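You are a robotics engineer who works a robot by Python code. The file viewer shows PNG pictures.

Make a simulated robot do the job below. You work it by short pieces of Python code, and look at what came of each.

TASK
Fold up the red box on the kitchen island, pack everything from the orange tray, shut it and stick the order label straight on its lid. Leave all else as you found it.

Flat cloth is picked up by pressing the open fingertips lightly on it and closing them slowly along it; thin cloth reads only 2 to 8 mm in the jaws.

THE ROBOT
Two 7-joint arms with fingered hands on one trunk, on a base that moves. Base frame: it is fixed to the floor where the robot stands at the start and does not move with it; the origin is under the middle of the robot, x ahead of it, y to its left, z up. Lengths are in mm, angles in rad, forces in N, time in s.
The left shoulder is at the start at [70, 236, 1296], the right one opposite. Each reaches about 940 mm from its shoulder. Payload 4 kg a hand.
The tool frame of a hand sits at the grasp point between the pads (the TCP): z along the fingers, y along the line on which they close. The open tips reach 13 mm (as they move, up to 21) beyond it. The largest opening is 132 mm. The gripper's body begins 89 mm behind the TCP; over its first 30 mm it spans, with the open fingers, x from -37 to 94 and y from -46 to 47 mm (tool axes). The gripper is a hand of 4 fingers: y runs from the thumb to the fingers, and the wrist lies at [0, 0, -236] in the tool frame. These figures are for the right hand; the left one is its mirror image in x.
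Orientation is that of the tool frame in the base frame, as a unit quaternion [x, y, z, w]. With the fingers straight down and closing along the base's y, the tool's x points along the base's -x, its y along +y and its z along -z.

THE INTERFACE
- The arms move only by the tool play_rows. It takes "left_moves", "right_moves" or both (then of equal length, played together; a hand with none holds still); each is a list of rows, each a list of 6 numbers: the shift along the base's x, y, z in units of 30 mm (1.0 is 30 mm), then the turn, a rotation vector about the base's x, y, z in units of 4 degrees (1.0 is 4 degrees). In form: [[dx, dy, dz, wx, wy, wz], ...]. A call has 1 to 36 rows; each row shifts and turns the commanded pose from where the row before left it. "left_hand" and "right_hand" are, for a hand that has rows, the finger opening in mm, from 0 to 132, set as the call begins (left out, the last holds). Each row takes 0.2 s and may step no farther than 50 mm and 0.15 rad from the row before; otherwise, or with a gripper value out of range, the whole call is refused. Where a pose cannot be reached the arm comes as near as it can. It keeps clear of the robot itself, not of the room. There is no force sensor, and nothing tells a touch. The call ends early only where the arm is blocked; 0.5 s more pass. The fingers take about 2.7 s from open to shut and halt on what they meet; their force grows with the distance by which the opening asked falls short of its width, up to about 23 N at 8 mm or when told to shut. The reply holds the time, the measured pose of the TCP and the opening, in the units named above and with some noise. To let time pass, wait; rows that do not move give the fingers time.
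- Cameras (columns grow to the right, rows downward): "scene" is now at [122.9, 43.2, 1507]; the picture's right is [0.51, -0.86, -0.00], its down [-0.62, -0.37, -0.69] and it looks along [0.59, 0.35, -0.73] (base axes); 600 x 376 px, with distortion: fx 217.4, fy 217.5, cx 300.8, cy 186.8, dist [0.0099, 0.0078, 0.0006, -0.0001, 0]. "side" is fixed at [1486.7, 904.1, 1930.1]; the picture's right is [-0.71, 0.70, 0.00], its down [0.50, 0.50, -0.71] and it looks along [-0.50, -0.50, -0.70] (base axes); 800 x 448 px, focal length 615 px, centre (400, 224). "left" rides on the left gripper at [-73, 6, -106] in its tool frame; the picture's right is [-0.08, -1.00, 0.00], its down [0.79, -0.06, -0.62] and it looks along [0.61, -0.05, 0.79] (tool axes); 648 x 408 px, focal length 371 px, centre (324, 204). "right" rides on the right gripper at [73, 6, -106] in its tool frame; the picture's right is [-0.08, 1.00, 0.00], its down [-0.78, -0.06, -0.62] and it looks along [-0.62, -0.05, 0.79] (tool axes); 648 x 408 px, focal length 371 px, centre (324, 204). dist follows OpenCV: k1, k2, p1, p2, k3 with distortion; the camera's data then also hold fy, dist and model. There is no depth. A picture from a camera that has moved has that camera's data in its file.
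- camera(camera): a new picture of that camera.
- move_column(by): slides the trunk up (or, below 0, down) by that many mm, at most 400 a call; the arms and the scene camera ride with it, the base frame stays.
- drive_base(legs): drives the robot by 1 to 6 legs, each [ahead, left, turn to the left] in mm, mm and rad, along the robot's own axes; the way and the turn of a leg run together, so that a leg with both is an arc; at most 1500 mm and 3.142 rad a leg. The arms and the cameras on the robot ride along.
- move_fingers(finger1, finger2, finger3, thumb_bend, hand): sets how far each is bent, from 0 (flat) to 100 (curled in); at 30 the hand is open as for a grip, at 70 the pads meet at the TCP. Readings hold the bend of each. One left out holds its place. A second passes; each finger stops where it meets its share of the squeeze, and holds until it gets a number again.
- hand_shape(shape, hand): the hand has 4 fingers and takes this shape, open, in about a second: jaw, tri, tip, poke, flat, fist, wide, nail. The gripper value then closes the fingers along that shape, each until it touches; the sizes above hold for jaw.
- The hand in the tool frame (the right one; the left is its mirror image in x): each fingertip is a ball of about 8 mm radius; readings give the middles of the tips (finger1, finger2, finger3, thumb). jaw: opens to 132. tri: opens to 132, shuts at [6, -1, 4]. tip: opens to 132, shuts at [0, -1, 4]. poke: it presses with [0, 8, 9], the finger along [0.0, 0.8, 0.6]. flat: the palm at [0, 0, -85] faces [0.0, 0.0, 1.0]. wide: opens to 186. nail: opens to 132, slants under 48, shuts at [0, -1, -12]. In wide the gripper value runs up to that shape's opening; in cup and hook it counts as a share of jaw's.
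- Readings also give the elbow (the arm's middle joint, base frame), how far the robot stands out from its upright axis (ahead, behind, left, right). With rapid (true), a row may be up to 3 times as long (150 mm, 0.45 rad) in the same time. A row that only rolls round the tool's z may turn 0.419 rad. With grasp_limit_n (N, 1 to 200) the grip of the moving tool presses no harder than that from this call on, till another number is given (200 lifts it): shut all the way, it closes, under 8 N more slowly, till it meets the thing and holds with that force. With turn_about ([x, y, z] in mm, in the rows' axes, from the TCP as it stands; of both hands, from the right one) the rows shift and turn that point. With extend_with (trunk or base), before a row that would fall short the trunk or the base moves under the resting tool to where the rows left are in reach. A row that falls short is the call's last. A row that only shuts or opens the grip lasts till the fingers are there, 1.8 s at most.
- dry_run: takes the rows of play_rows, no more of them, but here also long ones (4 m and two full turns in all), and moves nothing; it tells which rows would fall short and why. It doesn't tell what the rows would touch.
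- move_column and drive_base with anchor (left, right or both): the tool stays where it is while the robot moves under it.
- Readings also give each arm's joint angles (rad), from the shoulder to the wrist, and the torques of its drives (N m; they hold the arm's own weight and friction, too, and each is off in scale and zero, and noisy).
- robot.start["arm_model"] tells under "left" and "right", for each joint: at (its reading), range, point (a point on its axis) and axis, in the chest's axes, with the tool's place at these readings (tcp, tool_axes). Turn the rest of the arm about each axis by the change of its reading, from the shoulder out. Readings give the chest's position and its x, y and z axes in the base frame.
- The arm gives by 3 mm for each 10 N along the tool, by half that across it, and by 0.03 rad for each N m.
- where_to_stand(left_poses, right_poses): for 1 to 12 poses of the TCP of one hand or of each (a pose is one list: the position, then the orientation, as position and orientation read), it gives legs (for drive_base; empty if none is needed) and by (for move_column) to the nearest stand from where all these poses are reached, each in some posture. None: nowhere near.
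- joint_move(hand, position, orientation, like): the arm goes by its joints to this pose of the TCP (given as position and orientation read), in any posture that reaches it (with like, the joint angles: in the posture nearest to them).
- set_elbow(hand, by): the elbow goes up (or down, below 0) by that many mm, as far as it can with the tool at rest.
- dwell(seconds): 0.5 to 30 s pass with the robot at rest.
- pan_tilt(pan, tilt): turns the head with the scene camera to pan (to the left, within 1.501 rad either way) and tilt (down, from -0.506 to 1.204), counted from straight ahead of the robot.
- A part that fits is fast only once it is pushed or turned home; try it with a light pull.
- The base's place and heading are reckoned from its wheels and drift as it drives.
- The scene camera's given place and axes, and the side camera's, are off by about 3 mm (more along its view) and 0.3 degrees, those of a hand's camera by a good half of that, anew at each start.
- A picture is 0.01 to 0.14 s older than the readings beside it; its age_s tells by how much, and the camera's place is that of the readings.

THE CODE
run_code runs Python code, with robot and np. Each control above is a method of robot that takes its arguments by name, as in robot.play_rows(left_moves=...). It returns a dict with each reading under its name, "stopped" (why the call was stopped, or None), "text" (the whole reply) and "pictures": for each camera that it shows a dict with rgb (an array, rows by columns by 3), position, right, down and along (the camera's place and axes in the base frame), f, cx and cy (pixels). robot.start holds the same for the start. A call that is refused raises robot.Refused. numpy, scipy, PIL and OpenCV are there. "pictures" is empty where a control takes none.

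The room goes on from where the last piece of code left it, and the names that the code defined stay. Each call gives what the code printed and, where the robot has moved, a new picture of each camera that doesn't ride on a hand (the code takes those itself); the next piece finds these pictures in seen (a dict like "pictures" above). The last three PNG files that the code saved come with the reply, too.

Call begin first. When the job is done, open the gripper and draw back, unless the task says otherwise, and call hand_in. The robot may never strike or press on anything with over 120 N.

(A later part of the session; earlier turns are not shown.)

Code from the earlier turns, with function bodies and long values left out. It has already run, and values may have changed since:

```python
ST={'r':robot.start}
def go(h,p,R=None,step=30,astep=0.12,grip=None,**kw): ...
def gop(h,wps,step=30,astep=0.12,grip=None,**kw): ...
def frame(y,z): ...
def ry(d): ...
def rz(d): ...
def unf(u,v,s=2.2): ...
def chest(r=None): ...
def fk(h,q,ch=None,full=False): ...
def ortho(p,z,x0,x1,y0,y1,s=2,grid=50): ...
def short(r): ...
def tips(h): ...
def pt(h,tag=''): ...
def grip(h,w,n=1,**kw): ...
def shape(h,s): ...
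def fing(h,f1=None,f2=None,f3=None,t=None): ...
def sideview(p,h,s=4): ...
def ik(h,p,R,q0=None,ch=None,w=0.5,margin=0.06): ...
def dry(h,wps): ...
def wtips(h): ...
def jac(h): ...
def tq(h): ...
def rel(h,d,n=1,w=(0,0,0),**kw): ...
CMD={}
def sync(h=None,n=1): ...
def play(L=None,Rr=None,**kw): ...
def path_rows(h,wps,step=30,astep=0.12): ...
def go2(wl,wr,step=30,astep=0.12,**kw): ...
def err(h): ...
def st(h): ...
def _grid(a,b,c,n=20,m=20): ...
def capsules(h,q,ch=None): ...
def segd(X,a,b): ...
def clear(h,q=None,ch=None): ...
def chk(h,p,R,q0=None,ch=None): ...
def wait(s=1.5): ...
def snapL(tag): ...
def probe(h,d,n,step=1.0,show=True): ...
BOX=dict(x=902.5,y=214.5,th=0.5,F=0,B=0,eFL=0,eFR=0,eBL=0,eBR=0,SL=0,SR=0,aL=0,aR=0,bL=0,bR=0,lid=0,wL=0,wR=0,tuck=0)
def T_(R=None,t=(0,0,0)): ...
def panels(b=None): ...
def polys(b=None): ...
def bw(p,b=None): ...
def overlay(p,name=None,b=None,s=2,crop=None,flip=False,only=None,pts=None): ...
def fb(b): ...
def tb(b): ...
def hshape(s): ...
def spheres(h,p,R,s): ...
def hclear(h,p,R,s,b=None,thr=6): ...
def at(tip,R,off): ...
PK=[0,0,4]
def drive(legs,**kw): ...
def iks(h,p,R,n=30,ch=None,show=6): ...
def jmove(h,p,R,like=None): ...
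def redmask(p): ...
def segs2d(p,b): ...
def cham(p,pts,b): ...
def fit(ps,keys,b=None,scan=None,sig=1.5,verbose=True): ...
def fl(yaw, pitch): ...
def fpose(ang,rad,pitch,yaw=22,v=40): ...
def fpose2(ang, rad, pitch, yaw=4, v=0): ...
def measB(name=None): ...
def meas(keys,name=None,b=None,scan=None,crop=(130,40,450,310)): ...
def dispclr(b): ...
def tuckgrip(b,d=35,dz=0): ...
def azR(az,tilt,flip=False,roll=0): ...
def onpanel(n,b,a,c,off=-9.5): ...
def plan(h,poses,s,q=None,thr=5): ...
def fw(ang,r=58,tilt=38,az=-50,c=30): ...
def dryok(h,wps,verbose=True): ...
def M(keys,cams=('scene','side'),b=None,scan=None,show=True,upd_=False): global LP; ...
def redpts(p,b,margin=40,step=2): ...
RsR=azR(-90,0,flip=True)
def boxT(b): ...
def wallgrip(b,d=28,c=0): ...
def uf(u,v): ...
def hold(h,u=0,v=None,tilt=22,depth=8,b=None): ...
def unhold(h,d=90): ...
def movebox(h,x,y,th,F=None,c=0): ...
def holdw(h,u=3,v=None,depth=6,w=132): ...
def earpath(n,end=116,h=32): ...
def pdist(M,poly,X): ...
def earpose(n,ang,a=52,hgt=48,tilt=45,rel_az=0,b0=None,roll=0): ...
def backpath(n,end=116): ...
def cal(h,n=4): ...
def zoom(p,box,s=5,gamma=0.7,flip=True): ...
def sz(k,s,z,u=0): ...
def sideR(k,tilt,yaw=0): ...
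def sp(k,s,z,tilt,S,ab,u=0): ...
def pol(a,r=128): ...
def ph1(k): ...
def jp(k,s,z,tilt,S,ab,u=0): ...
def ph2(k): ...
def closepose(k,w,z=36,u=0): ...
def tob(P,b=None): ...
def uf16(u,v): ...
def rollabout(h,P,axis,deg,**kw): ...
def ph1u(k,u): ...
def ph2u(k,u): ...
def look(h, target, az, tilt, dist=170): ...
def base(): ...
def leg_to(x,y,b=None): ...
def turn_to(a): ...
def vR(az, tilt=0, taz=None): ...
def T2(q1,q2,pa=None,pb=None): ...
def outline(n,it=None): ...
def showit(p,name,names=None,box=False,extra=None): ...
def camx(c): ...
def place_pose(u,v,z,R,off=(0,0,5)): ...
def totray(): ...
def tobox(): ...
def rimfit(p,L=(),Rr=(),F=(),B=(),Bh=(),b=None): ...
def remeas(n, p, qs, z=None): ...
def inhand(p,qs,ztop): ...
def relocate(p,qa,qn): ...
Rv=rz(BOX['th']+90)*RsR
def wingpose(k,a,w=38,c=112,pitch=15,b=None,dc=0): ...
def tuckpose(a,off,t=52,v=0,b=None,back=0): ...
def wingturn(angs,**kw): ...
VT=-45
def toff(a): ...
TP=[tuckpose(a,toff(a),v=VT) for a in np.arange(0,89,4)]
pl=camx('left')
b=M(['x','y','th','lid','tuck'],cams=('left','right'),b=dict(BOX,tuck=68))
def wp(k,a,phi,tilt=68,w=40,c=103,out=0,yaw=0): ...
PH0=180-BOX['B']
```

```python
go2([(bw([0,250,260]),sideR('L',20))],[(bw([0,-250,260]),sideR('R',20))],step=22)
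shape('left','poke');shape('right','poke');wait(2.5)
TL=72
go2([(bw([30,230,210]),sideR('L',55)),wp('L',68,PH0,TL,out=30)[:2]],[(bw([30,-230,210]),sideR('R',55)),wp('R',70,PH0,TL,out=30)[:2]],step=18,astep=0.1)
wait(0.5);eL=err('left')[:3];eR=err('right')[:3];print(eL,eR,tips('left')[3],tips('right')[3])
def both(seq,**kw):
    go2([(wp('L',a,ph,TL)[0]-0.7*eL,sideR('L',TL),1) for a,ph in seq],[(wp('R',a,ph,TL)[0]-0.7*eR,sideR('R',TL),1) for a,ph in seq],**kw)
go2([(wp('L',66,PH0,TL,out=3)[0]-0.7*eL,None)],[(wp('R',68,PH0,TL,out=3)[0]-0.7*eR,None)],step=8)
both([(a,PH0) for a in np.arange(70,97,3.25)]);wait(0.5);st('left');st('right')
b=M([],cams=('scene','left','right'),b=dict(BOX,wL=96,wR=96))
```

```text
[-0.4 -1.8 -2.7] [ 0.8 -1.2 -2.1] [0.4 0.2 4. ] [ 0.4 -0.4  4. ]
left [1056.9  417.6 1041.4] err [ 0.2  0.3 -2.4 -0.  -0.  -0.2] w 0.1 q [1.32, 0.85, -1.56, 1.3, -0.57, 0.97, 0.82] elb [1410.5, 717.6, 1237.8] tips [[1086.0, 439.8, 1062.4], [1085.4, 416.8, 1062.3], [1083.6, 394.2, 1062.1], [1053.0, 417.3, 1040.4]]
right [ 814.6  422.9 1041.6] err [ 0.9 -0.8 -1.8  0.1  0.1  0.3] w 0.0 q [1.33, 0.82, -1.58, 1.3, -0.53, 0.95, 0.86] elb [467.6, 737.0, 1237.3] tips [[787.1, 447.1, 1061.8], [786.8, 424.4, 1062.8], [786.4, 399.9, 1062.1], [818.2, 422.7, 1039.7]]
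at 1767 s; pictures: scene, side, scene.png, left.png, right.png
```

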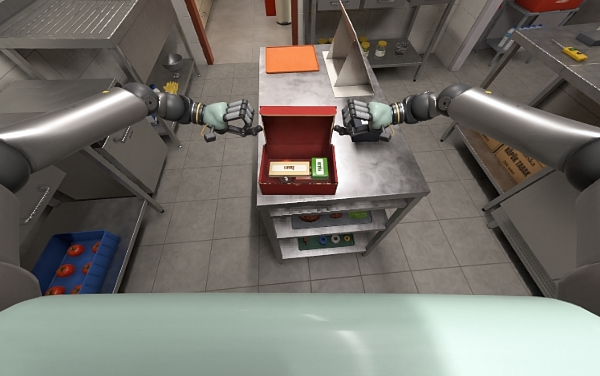

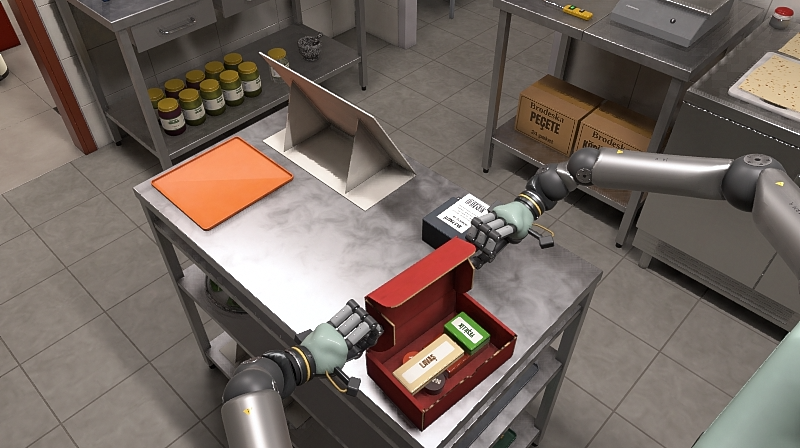

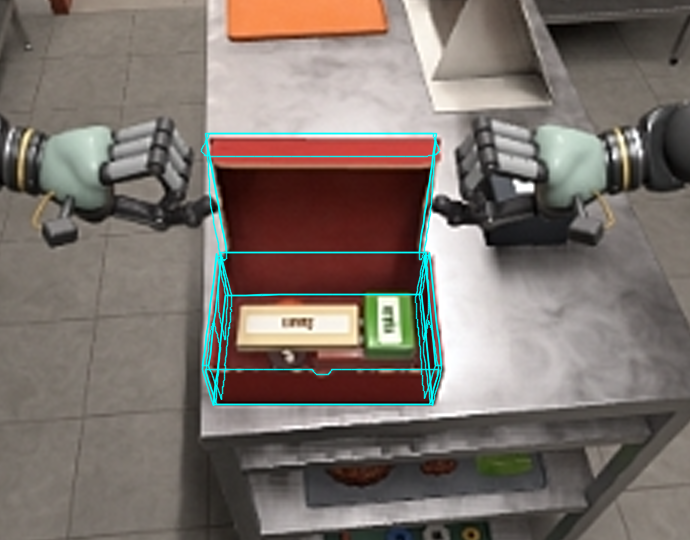

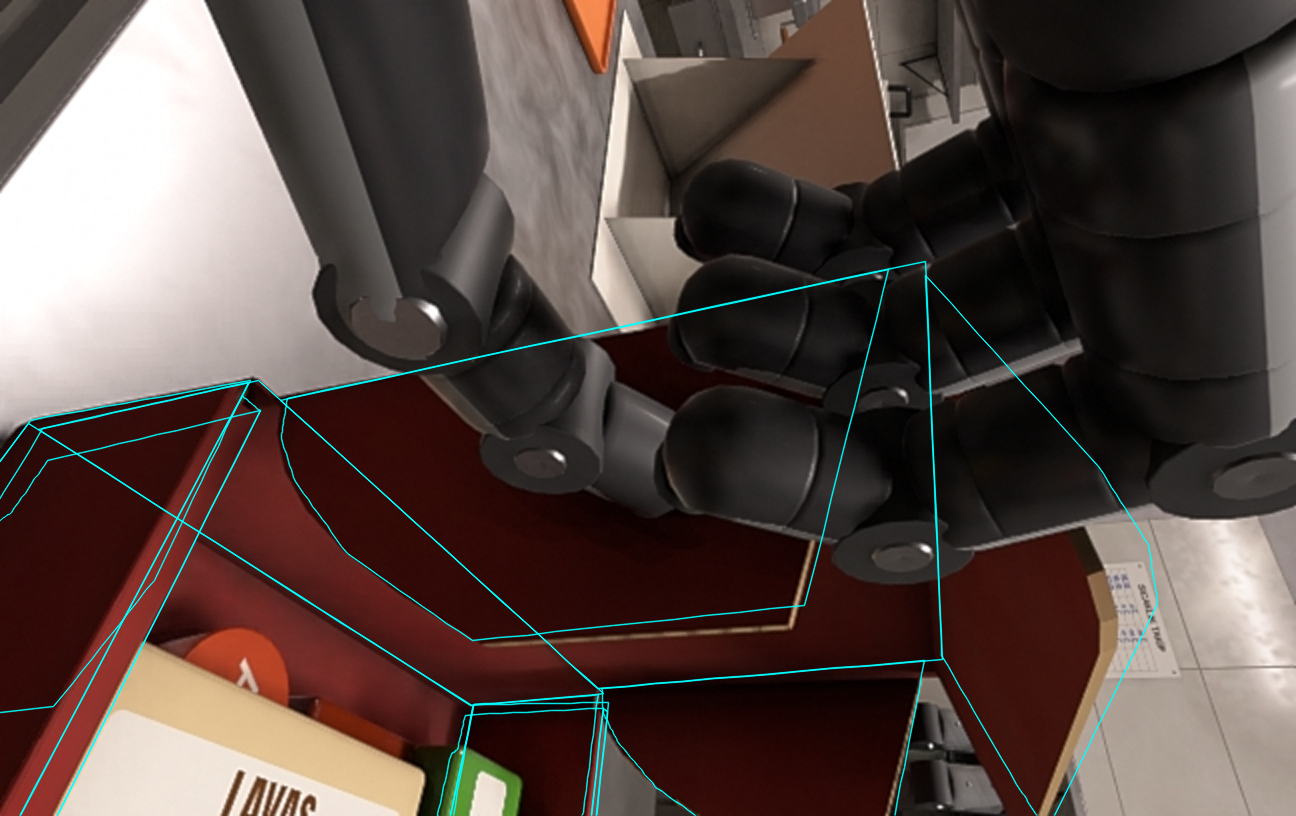

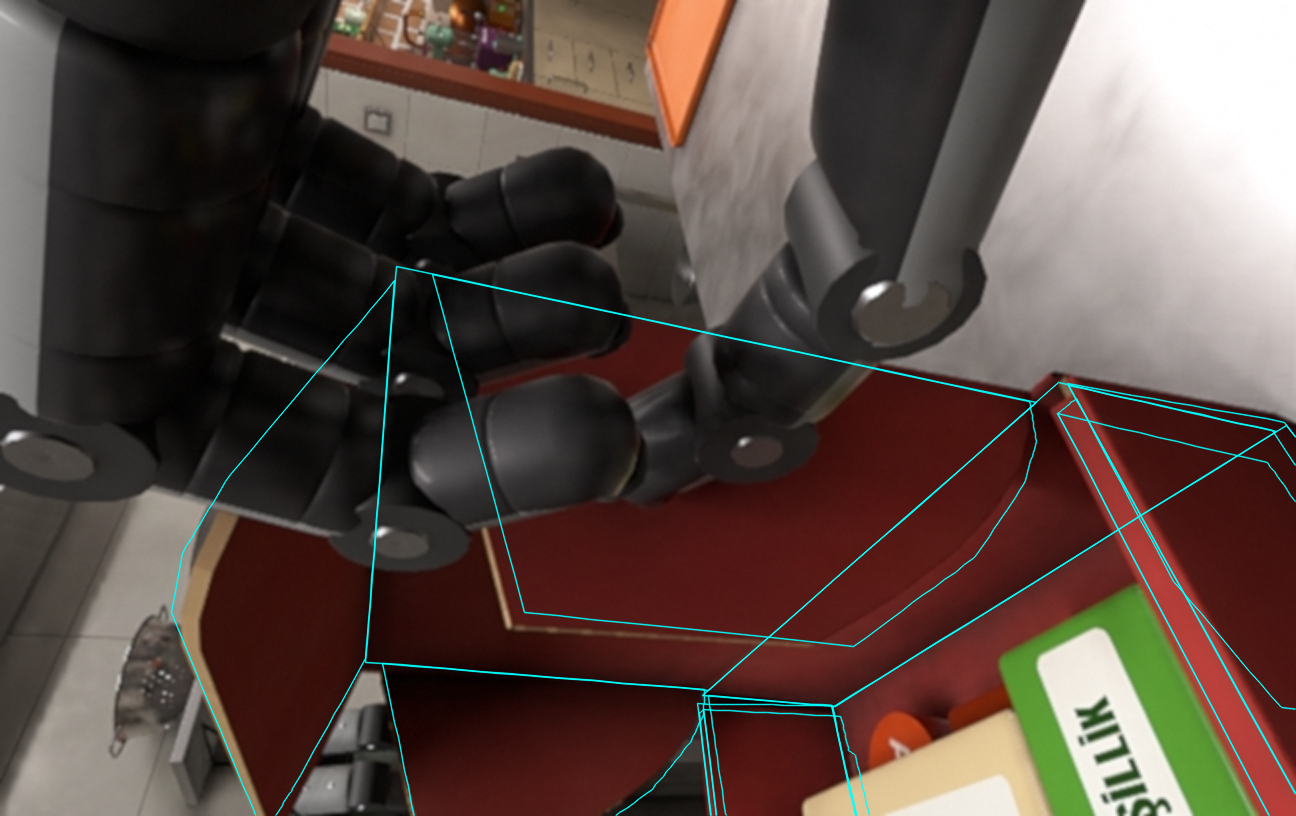

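```python
both([(96,ph) for ph in np.arange(90,61,-3)]);st('left');st('right')
b=M(['lid'],cams=('scene','side'),b=dict(BOX,wL=96,wR=96,lid=180-BOX['B']-60),show=('side',))
for c in('left','right'): overlay(camx(c),c+'.png',b,flip=True)
```

```text
left [1058.8  464.9 1009.2] err [ 0.7 -0.6 -2.8 -0.  -0.  -0.2] w 0.1 q [1.25, 0.96, -1.59, 1.48, -0.46, 0.89, 0.85] elb [1439.7, 745.2, 1225.8] tips [[1087.9, 487.1, 1030.2], [1087.3, 464.1, 1030.1], [1085.5, 441.5, 1029.9], [1054.9, 464.6, 1008.2]]
right [ 816.7  471.7 1010.4] err [ 1.7 -0.1 -1.2  0.1 -0.1  0.3] w 0.0 q [1.26, 0.93, -1.6, 1.48, -0.44, 0.87, 0.87] elb [443.5, 769.3, 1224.0] tips [[789.2, 495.9, 1030.6], [788.9, 473.2, 1031.5], [788.5, 448.7, 1030.9], [819.5, 471.4, 1009.2]]
{'lid': 17.0} inl 0.39
at 1769 s; pictures: scene, side, side.png, left.png, right.png
```

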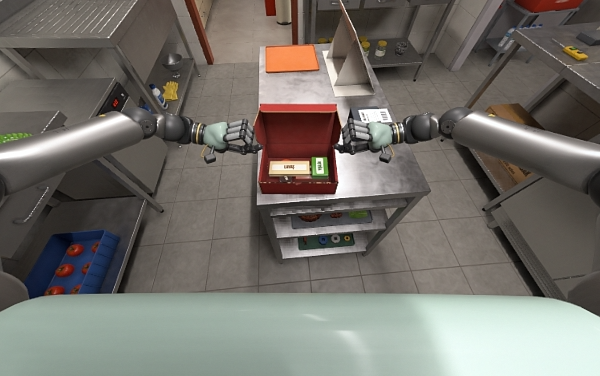

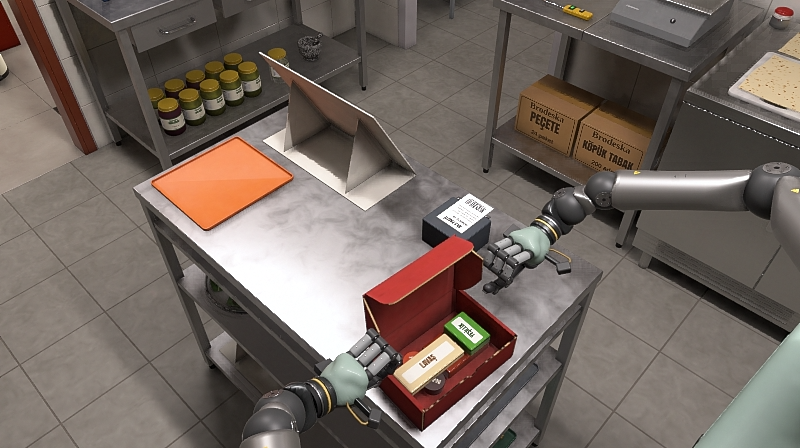

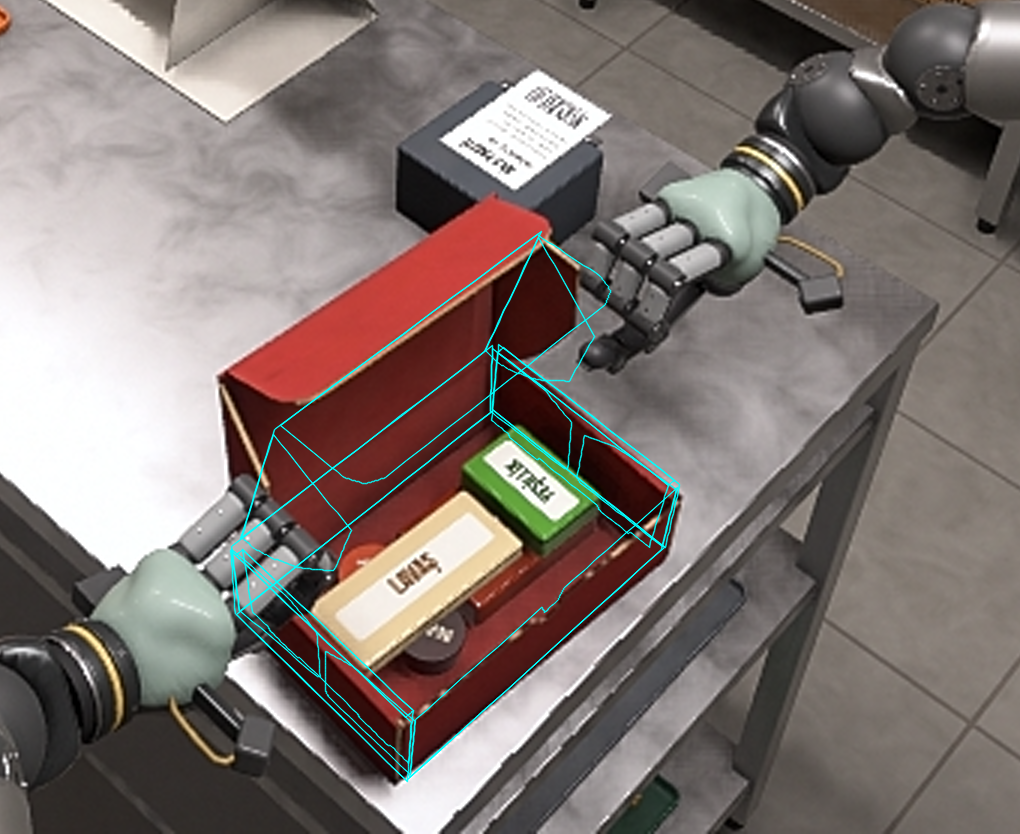

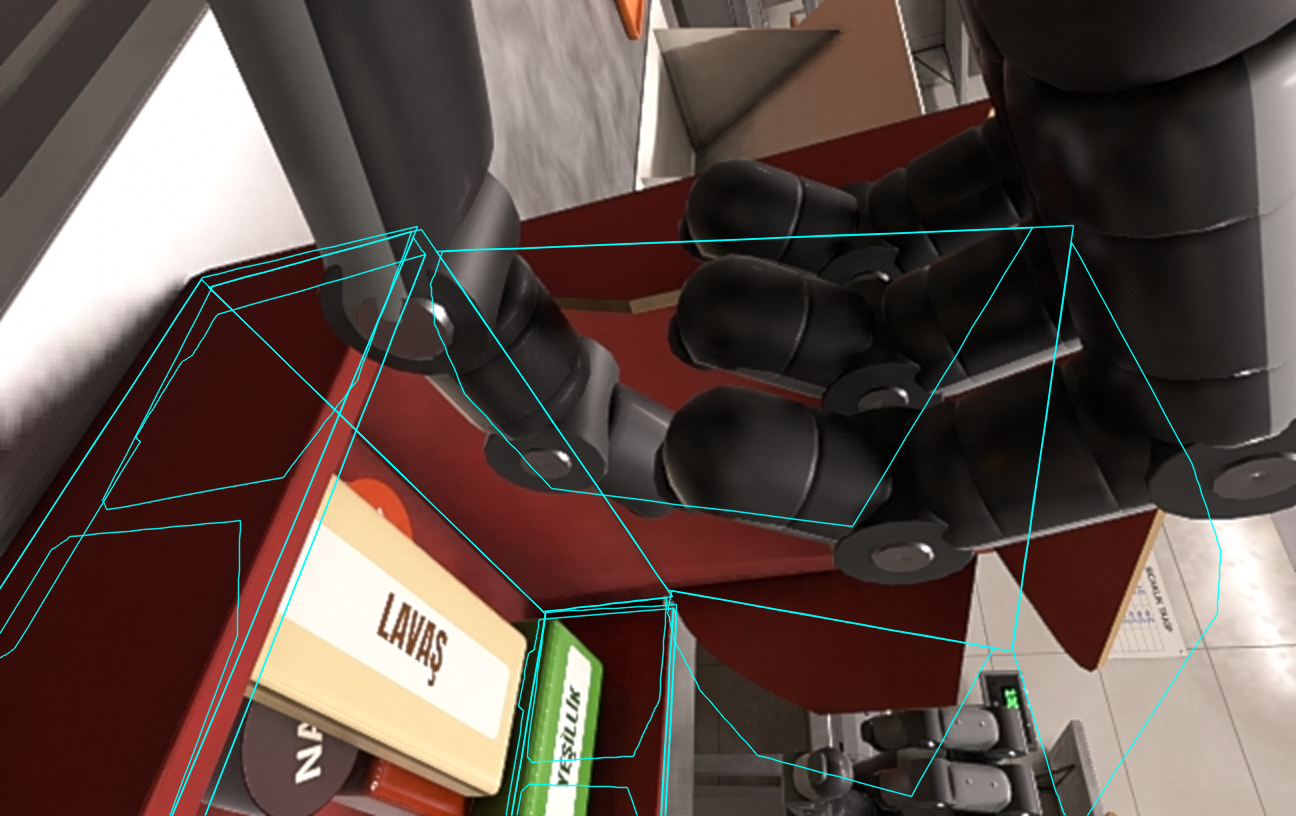

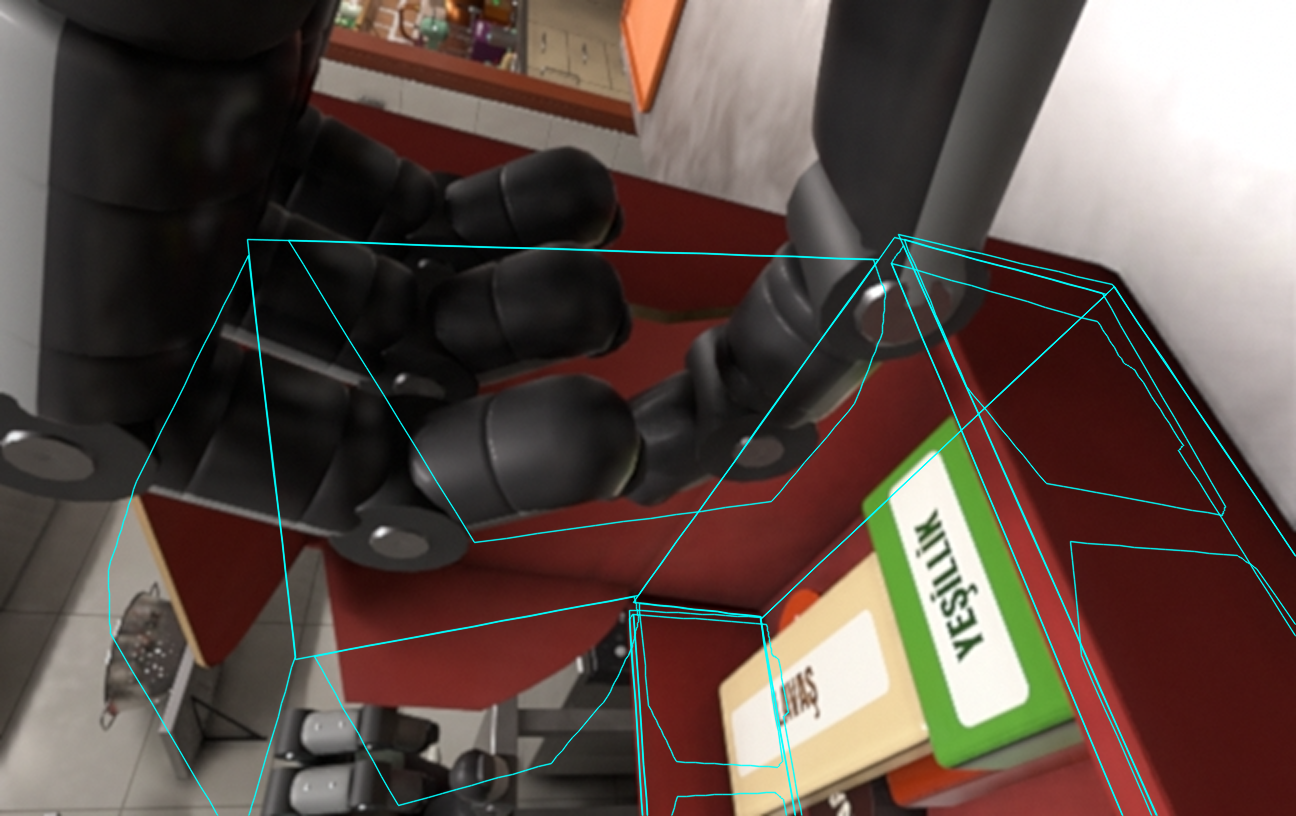

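```python
go2([(CMD['left'][0]+[0,20,0],None),(CMD['left'][0]+[70,20,30],None)],[(CMD['right'][0]+[0,20,0],None),(CMD['right'][0]+[-70,20,30],None)],step=15)
shape('left','jaw');shape('right','jaw');play([[0]*6]*8,[[0]*6]*8,left_hand=38,right_hand=38,grasp_limit_n=200);wait(2);pt('left');pt('right')
def cp(k,phi,a=96,out=0,psi=22,c=100,w=36,gap=0):
    b=dict(BOX,**{'w'+k:a,'lid':180-BOX['B']-phi});M_=panels(b)['lid'][0];sg=1 if k=='L' else -1
    cd,sd,nd,O=M_[:3,0],sg*M_[:3,1],M_[:3,2],M_[:3,3]
    al=np.radians(96);D=56.
    s_t=112+w*np.cos(al)+9.6*np.sin(al);n_t=w*np.sin(al)-9.6*np.cos(al)
    n_f=-9.6-gap-23*np.sin(np.radians(psi))*0.42;dn=n_t-n_f;ds=np.sqrt(D*D-dn*dn)
    y=(-ds*sd-dn*nd)/D;z0=(-dn*sd+ds*nd)/D;t=np.radians(psi);z=z0*np.cos(t)-cd*np.sin(t)
    R=frame(y,z);T=O+cd*c+sd*(s_t+out)+nd*n_t
    return at(T,R,[0,-28.5,4]),R,b
ch0=chest()
for dy in (0,-80):
  ch=(ch0[0]+[0,dy,0],ch0[1]);print('dy',dy)
  for h,k in(('left','L'),('right','R')):
    q=None
    for P_ in [cp(k,PH0,68,out=45,gap=6),cp(k,PH0,68,out=17,gap=4),cp(k,PH0),cp(k,65),cp(k,38)]:
        q=chk(h,P_[0],P_[1],q,ch);print('      ',hclear(h,P_[0],P_[1],(59,59,59,59),P_[2],7))
```

```text
jaw 38.6 [59.0, 58.0, 59.0, 58.0] [[-22.6, 26.2, 4.7], [0.0, 26.9, 4.6], [21.9, 26.8, 4.8], [0.1, -29.5, 4.7]]
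 jaw 39.3 [59.0, 59.0, 59.0, 58.0] [[23.7, 26.5, 4.5], [-0.4, 26.7, 4.6], [-23.0, 27.6, 6.0], [0.0, -29.0, 3.2]]
dy 0
code159:8: RuntimeWarning: invalid value encountered in sqrt
  n_f=-9.6-gap-23*np.sin(np.radians(psi))*0.42;dn=n_t-n_f;ds=np.sqrt(D*D-dn*dn)
numpy/linalg/_linalg.py:2431: RuntimeWarning: invalid value encountered in det
  r = _umath_linalg.det(a, signature=signature)
Traceback (most recent call last):
  File "code159", line 17, in <module>
    for P_ in [cp(k,PH0,68,out=45,gap=6),cp(k,PH0,68,out=17,gap=4),cp(k,PH0),cp(k,65),cp(k,38)]:
               ~~^^^^^^^^^^^^^^^^^^^^^^^
  File "code159", line 10, in cp
    R=frame(y,z);T=O+cd*c+sd*(s_t+out)+nd*n_t
  File "code3", line 54, in frame
    return Rot.from_matrix(np.stack([np.cross(y,z),y,z],1))
           ~~~~~~~~~~~~~~~^^^^^^^^^^^^^^^^^^^^^^^^^^^^^^^^^
numpy.linalg.LinAlgError: SVD did not converge
at 1779 s; pictures: scene, side
```

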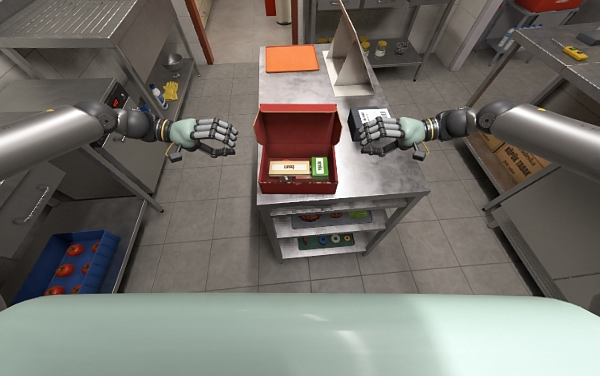

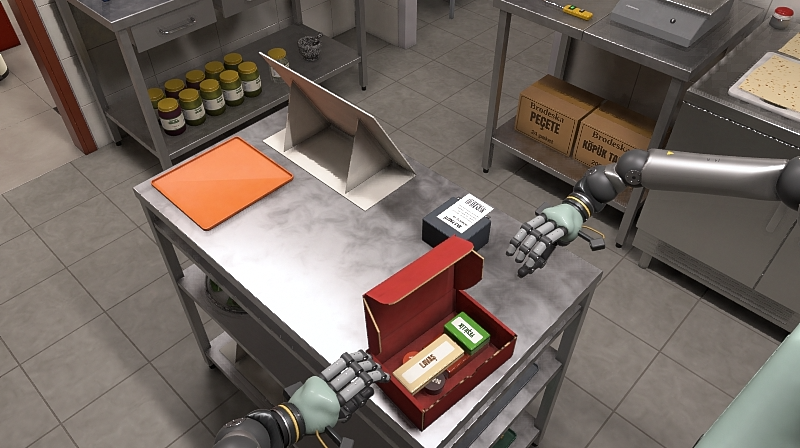

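```python
def cp(k,phi,a=96,out=0,psi=22,c=100,w=35,gap=0):
    b=dict(BOX,**{'w'+k:a,'lid':180-BOX['B']-phi});M_=panels(b)['lid'][0];sg=1 if k=='L' else -1
    cd,sd,nd,O=M_[:3,0],sg*M_[:3,1],M_[:3,2],M_[:3,3]
    al=np.radians(96);D=56.
    s_t=112+w*np.cos(al)+9.6*np.sin(al);n_t=w*np.sin(al)-9.6*np.cos(al)
    n_f=-9.6-23*np.sin(np.radians(psi))*0.45;dn=n_t-n_f;ds=np.sqrt(D*D-dn*dn)
    y=(-ds*sd-dn*nd)/D;z0=(-dn*sd+ds*nd)/D;t=np.radians(psi);z=z0*np.cos(t)-cd*np.sin(t)
    R=frame(y,z);T=O+cd*c+sd*(s_t+out)+nd*(n_t-gap)
    return at(T,R,[0,-29,4]),R,b
ch0=chest()
for dy in (-80,):
  ch=(ch0[0]+[0,dy,0],ch0[1]);print('dy',dy)
  for h,k in(('left','L'),('right','R')):
    q=None
    for P_ in [cp(k,PH0,68,out=50,gap=6),cp(k,PH0,68,out=17,gap=5),cp(k,PH0),cp(k,65),cp(k,38)]:
        q=chk(h,P_[0],P_[1],q,ch);print('      ',hclear(h,P_[0],P_[1],(59,59,59,58),P_[2],7))
```

```text
dy -80
left [1091.6  377.  1037.1] e 0.0 0.0 q [1.61, 0.44, -2.28, 0.78, -0.75, 1.72, 1.92] elb [1295.1  560.9 1289.7] clear sign/table (508, 167)
       
left [1058.6  378.9 1037.1] e 0.0 0.0 q [1.6, 0.43, -2.2, 0.82, -0.8, 1.64, 1.92] elb [1288.1  558.5 1288.1] clear sign/table (481, 167)
       lid:f1tip:5 wL:th2:6 wL:thtip:1
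left [1041.8  384.4 1037.4] e 0.0 0.0 q [1.59, 0.43, -2.14, 0.87, -0.84, 1.58, 1.92] elb [1289.5  559.  1287.7] clear sign/table (470, 167)
       lid:f12:7 lid:f1tip:-0 lid:f2tip:4 wL:thtip:1
left [1043.1  432.1 1024. ] e 0.0 0.0 q [1.64, 0.84, -1.96, 1.53, -0.62, 0.94, 1.86] elb [1409.5  628.6 1302.8] clear sign/table (516, 173)
       lid:f12:7 lid:f1tip:-0 lid:f2tip:4 wL:thtip:1
left [1044.1  466.7  991.4] e 0.0 0.0 q [1.61, 1.07, -2.0, 1.9, -0.42, 0.5, 1.56] elb [1462.   687.1 1291.4] clear sign/table (563, 146)
       lid:f12:7 lid:f1tip:-0 lid:f2tip:4 wL:thtip:1
right [ 777.   385.8 1037.1] e 0.0 0.0 q [1.61, 0.43, -2.26, 0.79, -0.75, 1.7, 1.93] elb [ 575.7  581.2 1288.1] clear sign/table (224, 167)
       
right [ 810.   385.8 1037.1] e 0.0 0.0 q [1.59, 0.41, -2.17, 0.82, -0.81, 1.62, 1.94] elb [ 583.3  578.3 1285.9] clear sign/table (214, 167)
       lid:f1tip:5 wR:th2:6 wR:thtip:1
right [ 827.1  390.4 1037.4] e 0.0 0.0 q [1.59, 0.41, -2.11, 0.86, -0.85, 1.56, 1.94] elb [ 582.2  578.7 1285.2] clear sign/table (214, 167)
       lid:f12:7 lid:f1tip:-0 lid:f2tip:4 wR:thtip:1
right [ 828.4  438.1 1024. ] e 0.0 0.0 q [1.63, 0.82, -1.94, 1.53, -0.62, 0.92, 1.88] elb [ 466.1  652.1 1299.4] clear sign/table (313, 173)
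       lid:f12:7 lid:f1tip:-0 lid:f2tip:4 wR:thtip:1
right [829.4 472.7 991.4] e 0.0 0.0 q [1.59, 1.04, -1.98, 1.9, -0.42, 0.48, 1.58] elb [ 416.7  711.2 1288. ] clear sign/table (400, 146)
       lid:f12:7 lid:f1tip:-0 lid:f2tip:4 wR:thtip:1
at 1779 s; pictures: none, as the robot has not moved
```

```python
go2([(bw([-40,215,250]),sideR('L',20))],[(bw([-40,-215,250]),sideR('R',20))],step=22,astep=0.1)
drive([leg_to(945,960)])
Rv=rz(BOX['th']+90)*RsR
go2([(bw([-10,200,270]),Rv)],[(bw([-10,-200,270]),Rv)],step=22,left_hand=90,right_hand=90);wait(1)
b=M(['x','y','th','lid','tuck','wL','wR'],cams=('left','right'))
for p in LP.values(): fit([p],['x','y','th'],b)
```

```text
drive None [946.7, 963.9, -1.602] [597.0, 288.0, 569.0, 558.0]
{'x': 935.8, 'y': 468.3, 'th': -91.7, 'lid': 0.2, 'tuck': 72.4, 'wL': 72.3, 'wR': 75.2} inl 0.58
{'x': 935.7, 'y': 467.9, 'th': -91.6} inl 0.63
{'x': 935.7, 'y': 468.8, 'th': -91.4} inl 0.52
at 1788 s; pictures: scene, side, left.png, right.png
```

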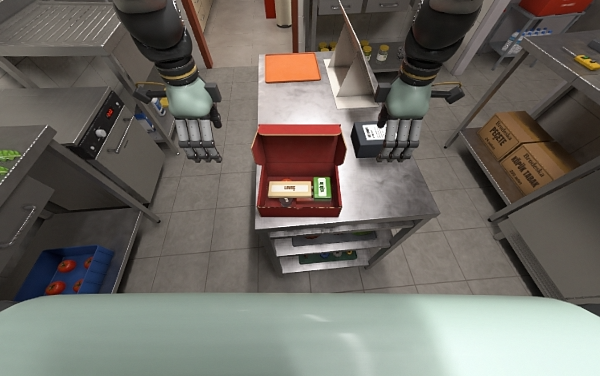

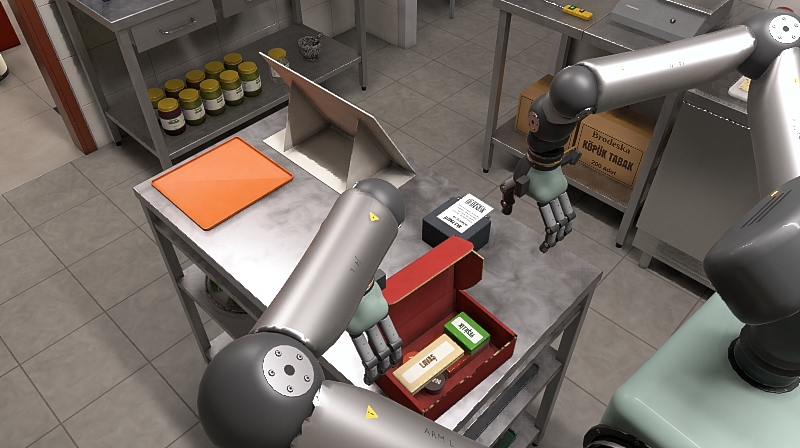

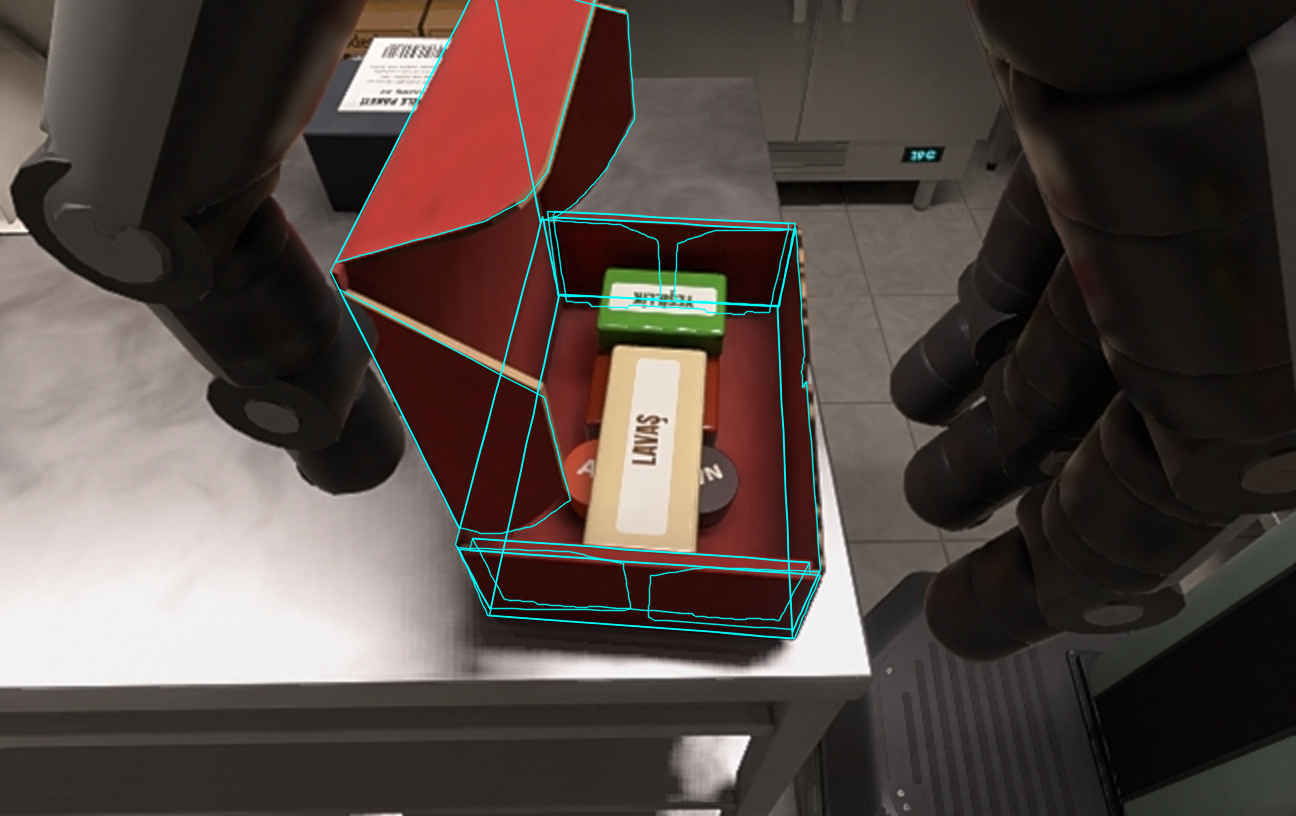

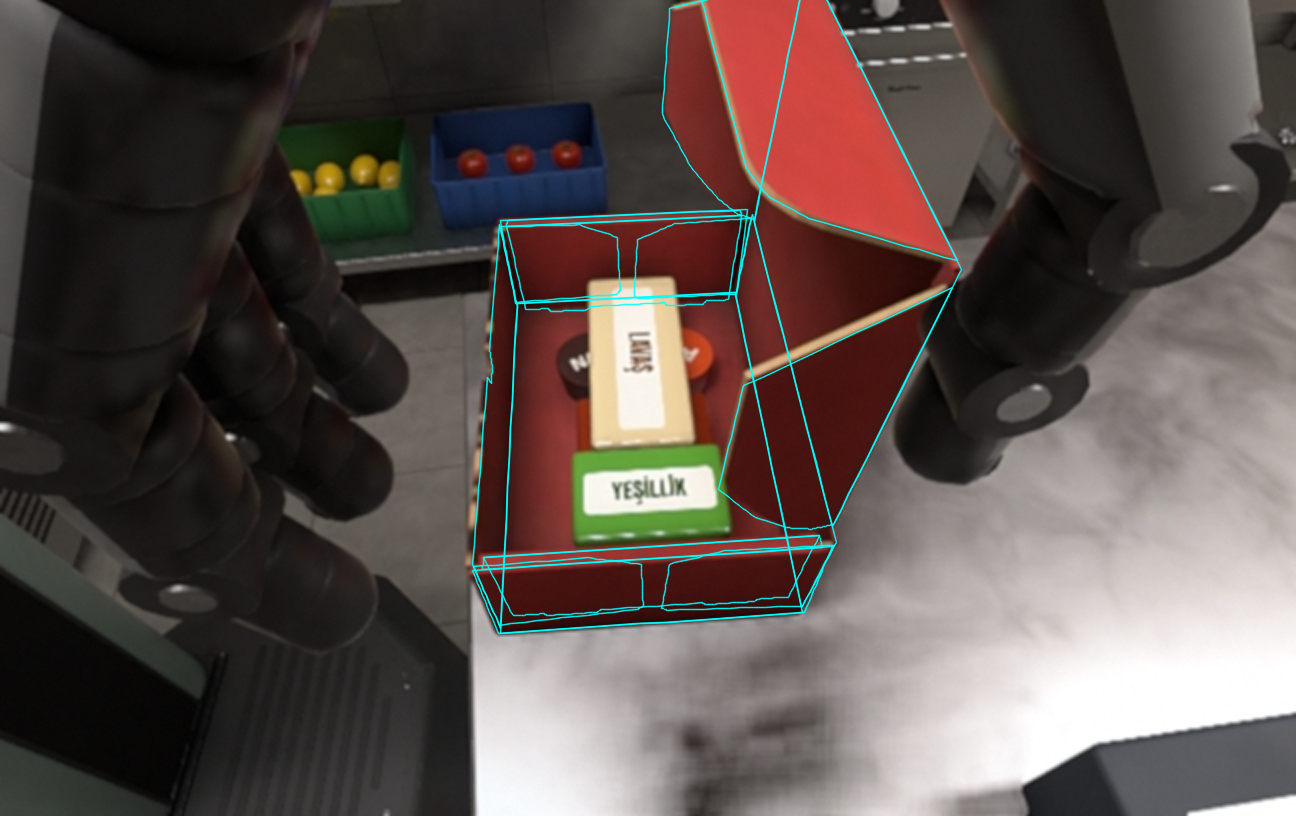

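```python
BOX.update(x=935.8,y=468.3,th=-91.6,wL=72.3,wR=75.2,tuck=72.4,lid=0)
def via(k):
    sg=1 if k=='L' else -1;P_=cp(k,PH0,72,out=55,gap=6)
    return [(bw([0,sg*230,240]),sideR(k,25)),(P_[0]+[0,10,30],P_[1]),P_[:2],cp(k,PH0,72,out=20,gap=6)[:2]]
go2(via('L'),via('R'),step=18,astep=0.1,left_hand=38,right_hand=38);wait(1);st('left');st('right');pt('left');pt('right')
eL=err('left')[:3];eR=err('right')[:3]
b=M([],cams=('scene','left','right'))
```

```text
left [1058.6  378.5 1038.6] err [-2.1  0.4  1.5 -0.   0.2 -0.1] w 38.0 q [1.6, 0.43, -2.18, 0.84, -0.91, 1.62, 1.82] elb [1295.3, 554.5, 1293.1] tips [[1033.2, 360.9, 1056.4], [1039.9, 358.4, 1035.5], [1048.4, 354.3, 1014.2], [1070.2, 406.1, 1038.2]]
right [ 805.3  384.8 1037.1] err [-0.7 -0.4  0.  -0.3 -0.2 -0. ] w 38.9 q [1.6, 0.42, -2.18, 0.84, -0.9, 1.62, 1.84] elb [583.0, 576.6, 1291.9] tips [[829.4, 365.5, 1056.1], [822.0, 363.7, 1033.9], [813.9, 360.5, 1012.9], [794.6, 410.6, 1037.5]]
 jaw 38.0 [58.0, 58.0, 58.0, 58.0] [[-22.5, 27.1, 5.7], [-0.4, 26.9, 6.3], [22.9, 27.2, 4.9], [0.4, -29.6, 4.2]]
 jaw 38.9 [58.0, 59.0, 58.0, 58.0] [[23.4, 27.3, 5.0], [0.0, 26.5, 5.8], [-22.8, 26.6, 5.0], [0.0, -27.8, 2.2]]
at 1797 s; pictures: scene, side, scene.png, left.png, right.png
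```

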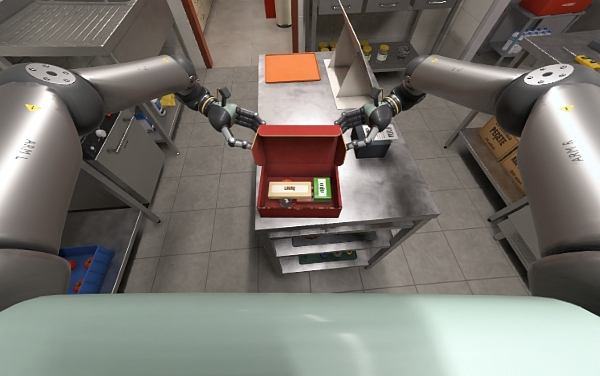

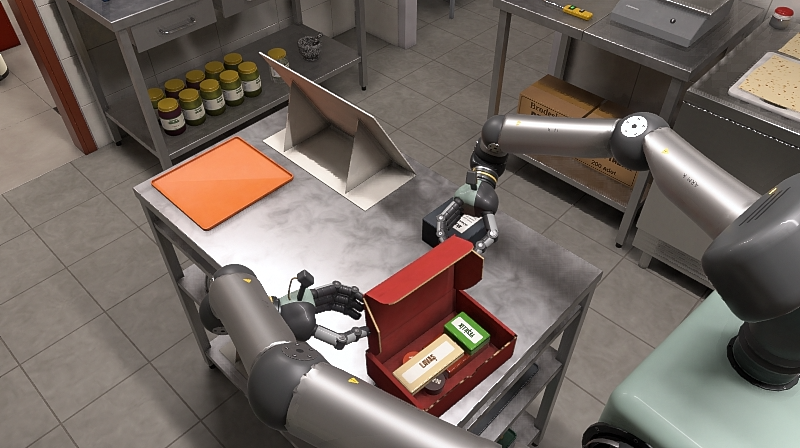

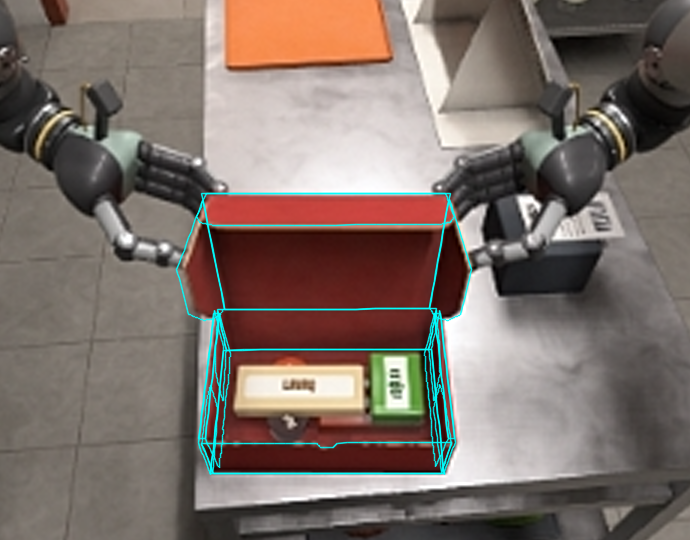

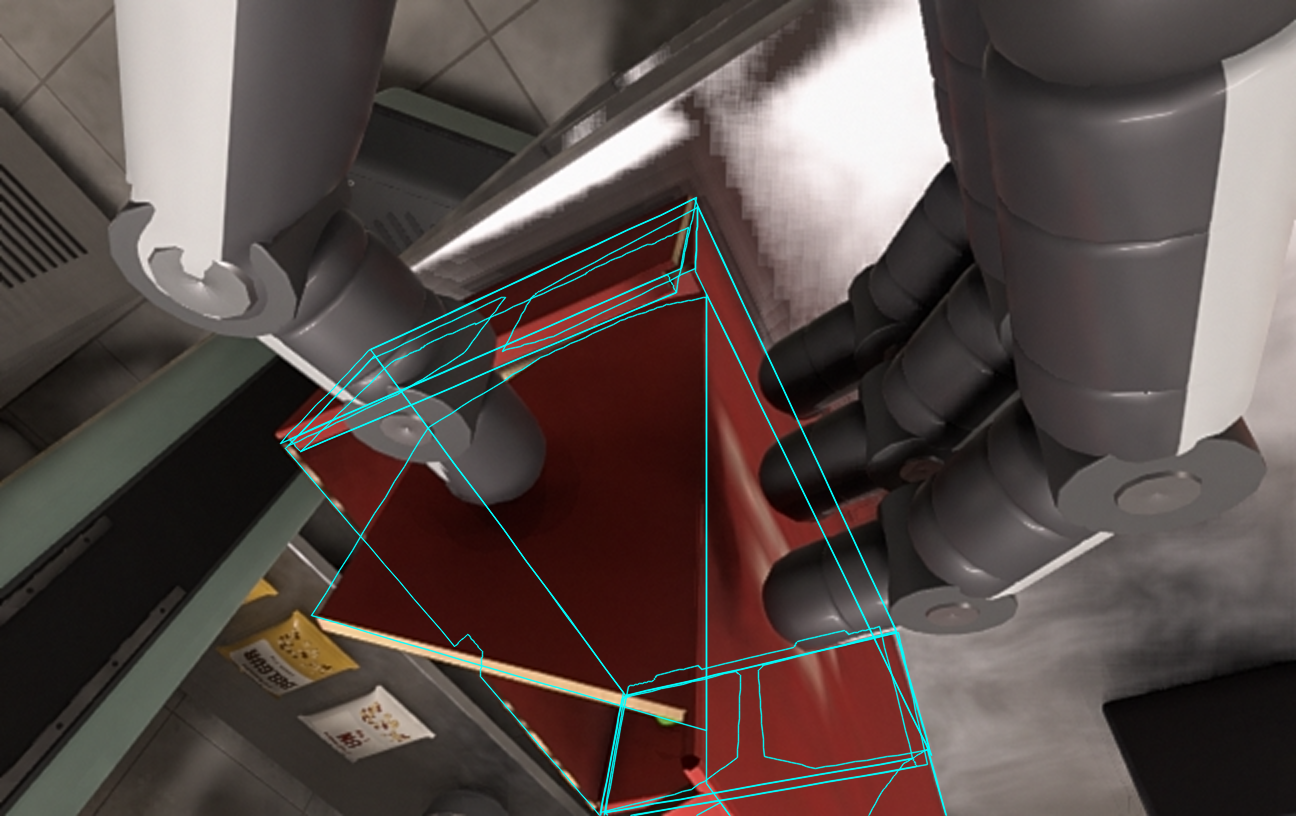

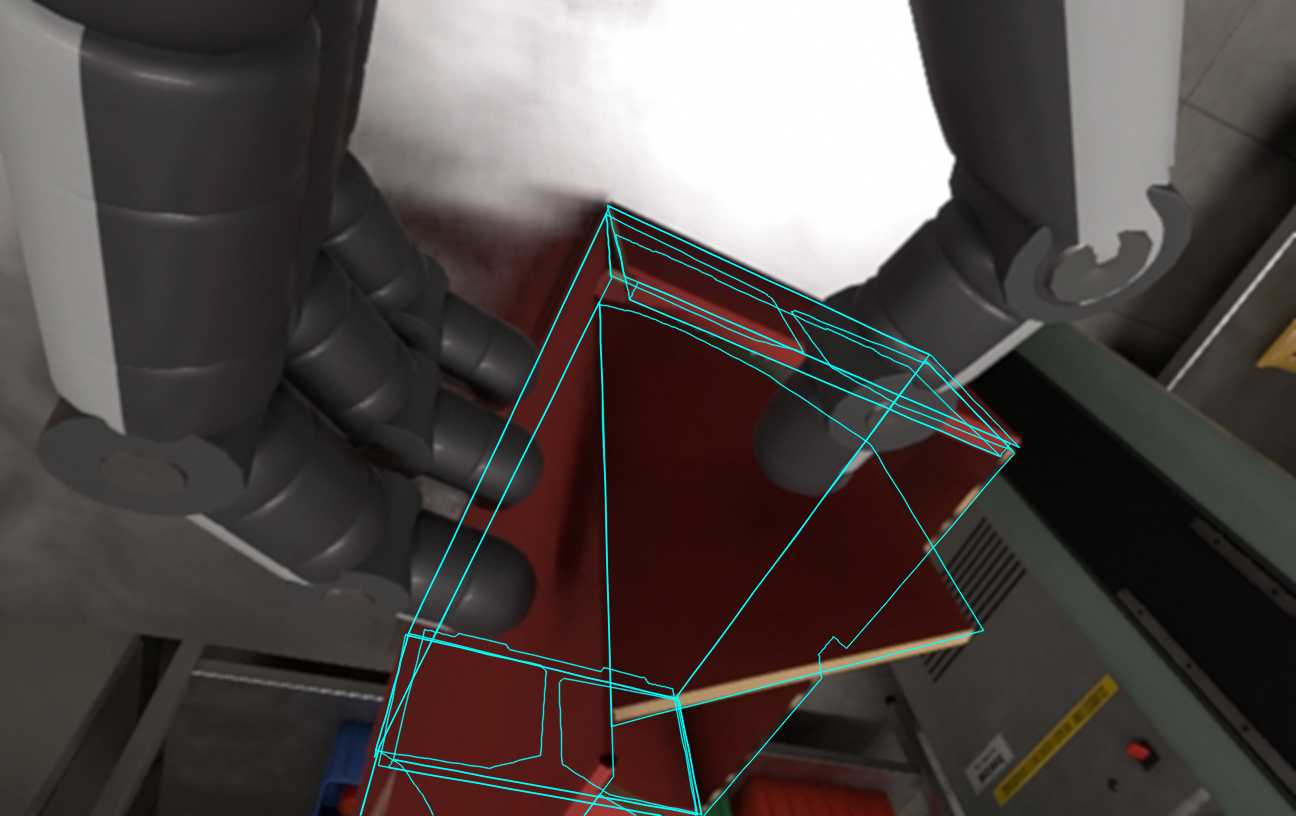

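```python
def cmove(seq):
    def W(k,e): return [(lambda P_:(P_[0]-0.8*e,P_[1],1))(cp(k,ph,out=o,gap=g)) for ph,o,g in seq]
    go2(W('L',eL),W('R',eR))
cmove([(PH0,15,5),(PH0,10,4),(PH0,6,3),(PH0,3,1.5),(PH0,1,0)]+[(ph,1,0) for ph in np.arange(90,71,-3)]);st('left');st('right')
b=M([],cams=('side','left','right'),b=dict(BOX,wL=94,wR=94,lid=180-BOX['B']-72))
```

```text
left [1045.2  421.1 1028.8] err [ 0.6  0.2  0.5 -0.1 -0.1 -0.2] w 38.0 q [1.5, 0.78, -1.71, 1.39, -0.96, 0.98, 1.73] elb [1396.1, 610.0, 1278.1] tips [[1019.1, 411.9, 1052.2], [1026.5, 401.2, 1033.3], [1034.9, 389.7, 1014.9], [1056.8, 446.6, 1018.3]]
right [ 824.3  428.7 1030.8] err [-2.5  1.1  1.3 -0.2  0.1  0.2] w 37.5 q [1.5, 0.77, -1.71, 1.4, -0.94, 0.97, 1.74] elb [482.6, 636.2, 1277.8] tips [[849.1, 417.1, 1055.5], [841.1, 407.9, 1035.2], [832.7, 397.3, 1016.8], [814.7, 453.6, 1021.1]]
at 1800 s; pictures: scene, side, side.png, left.png, right.png
```

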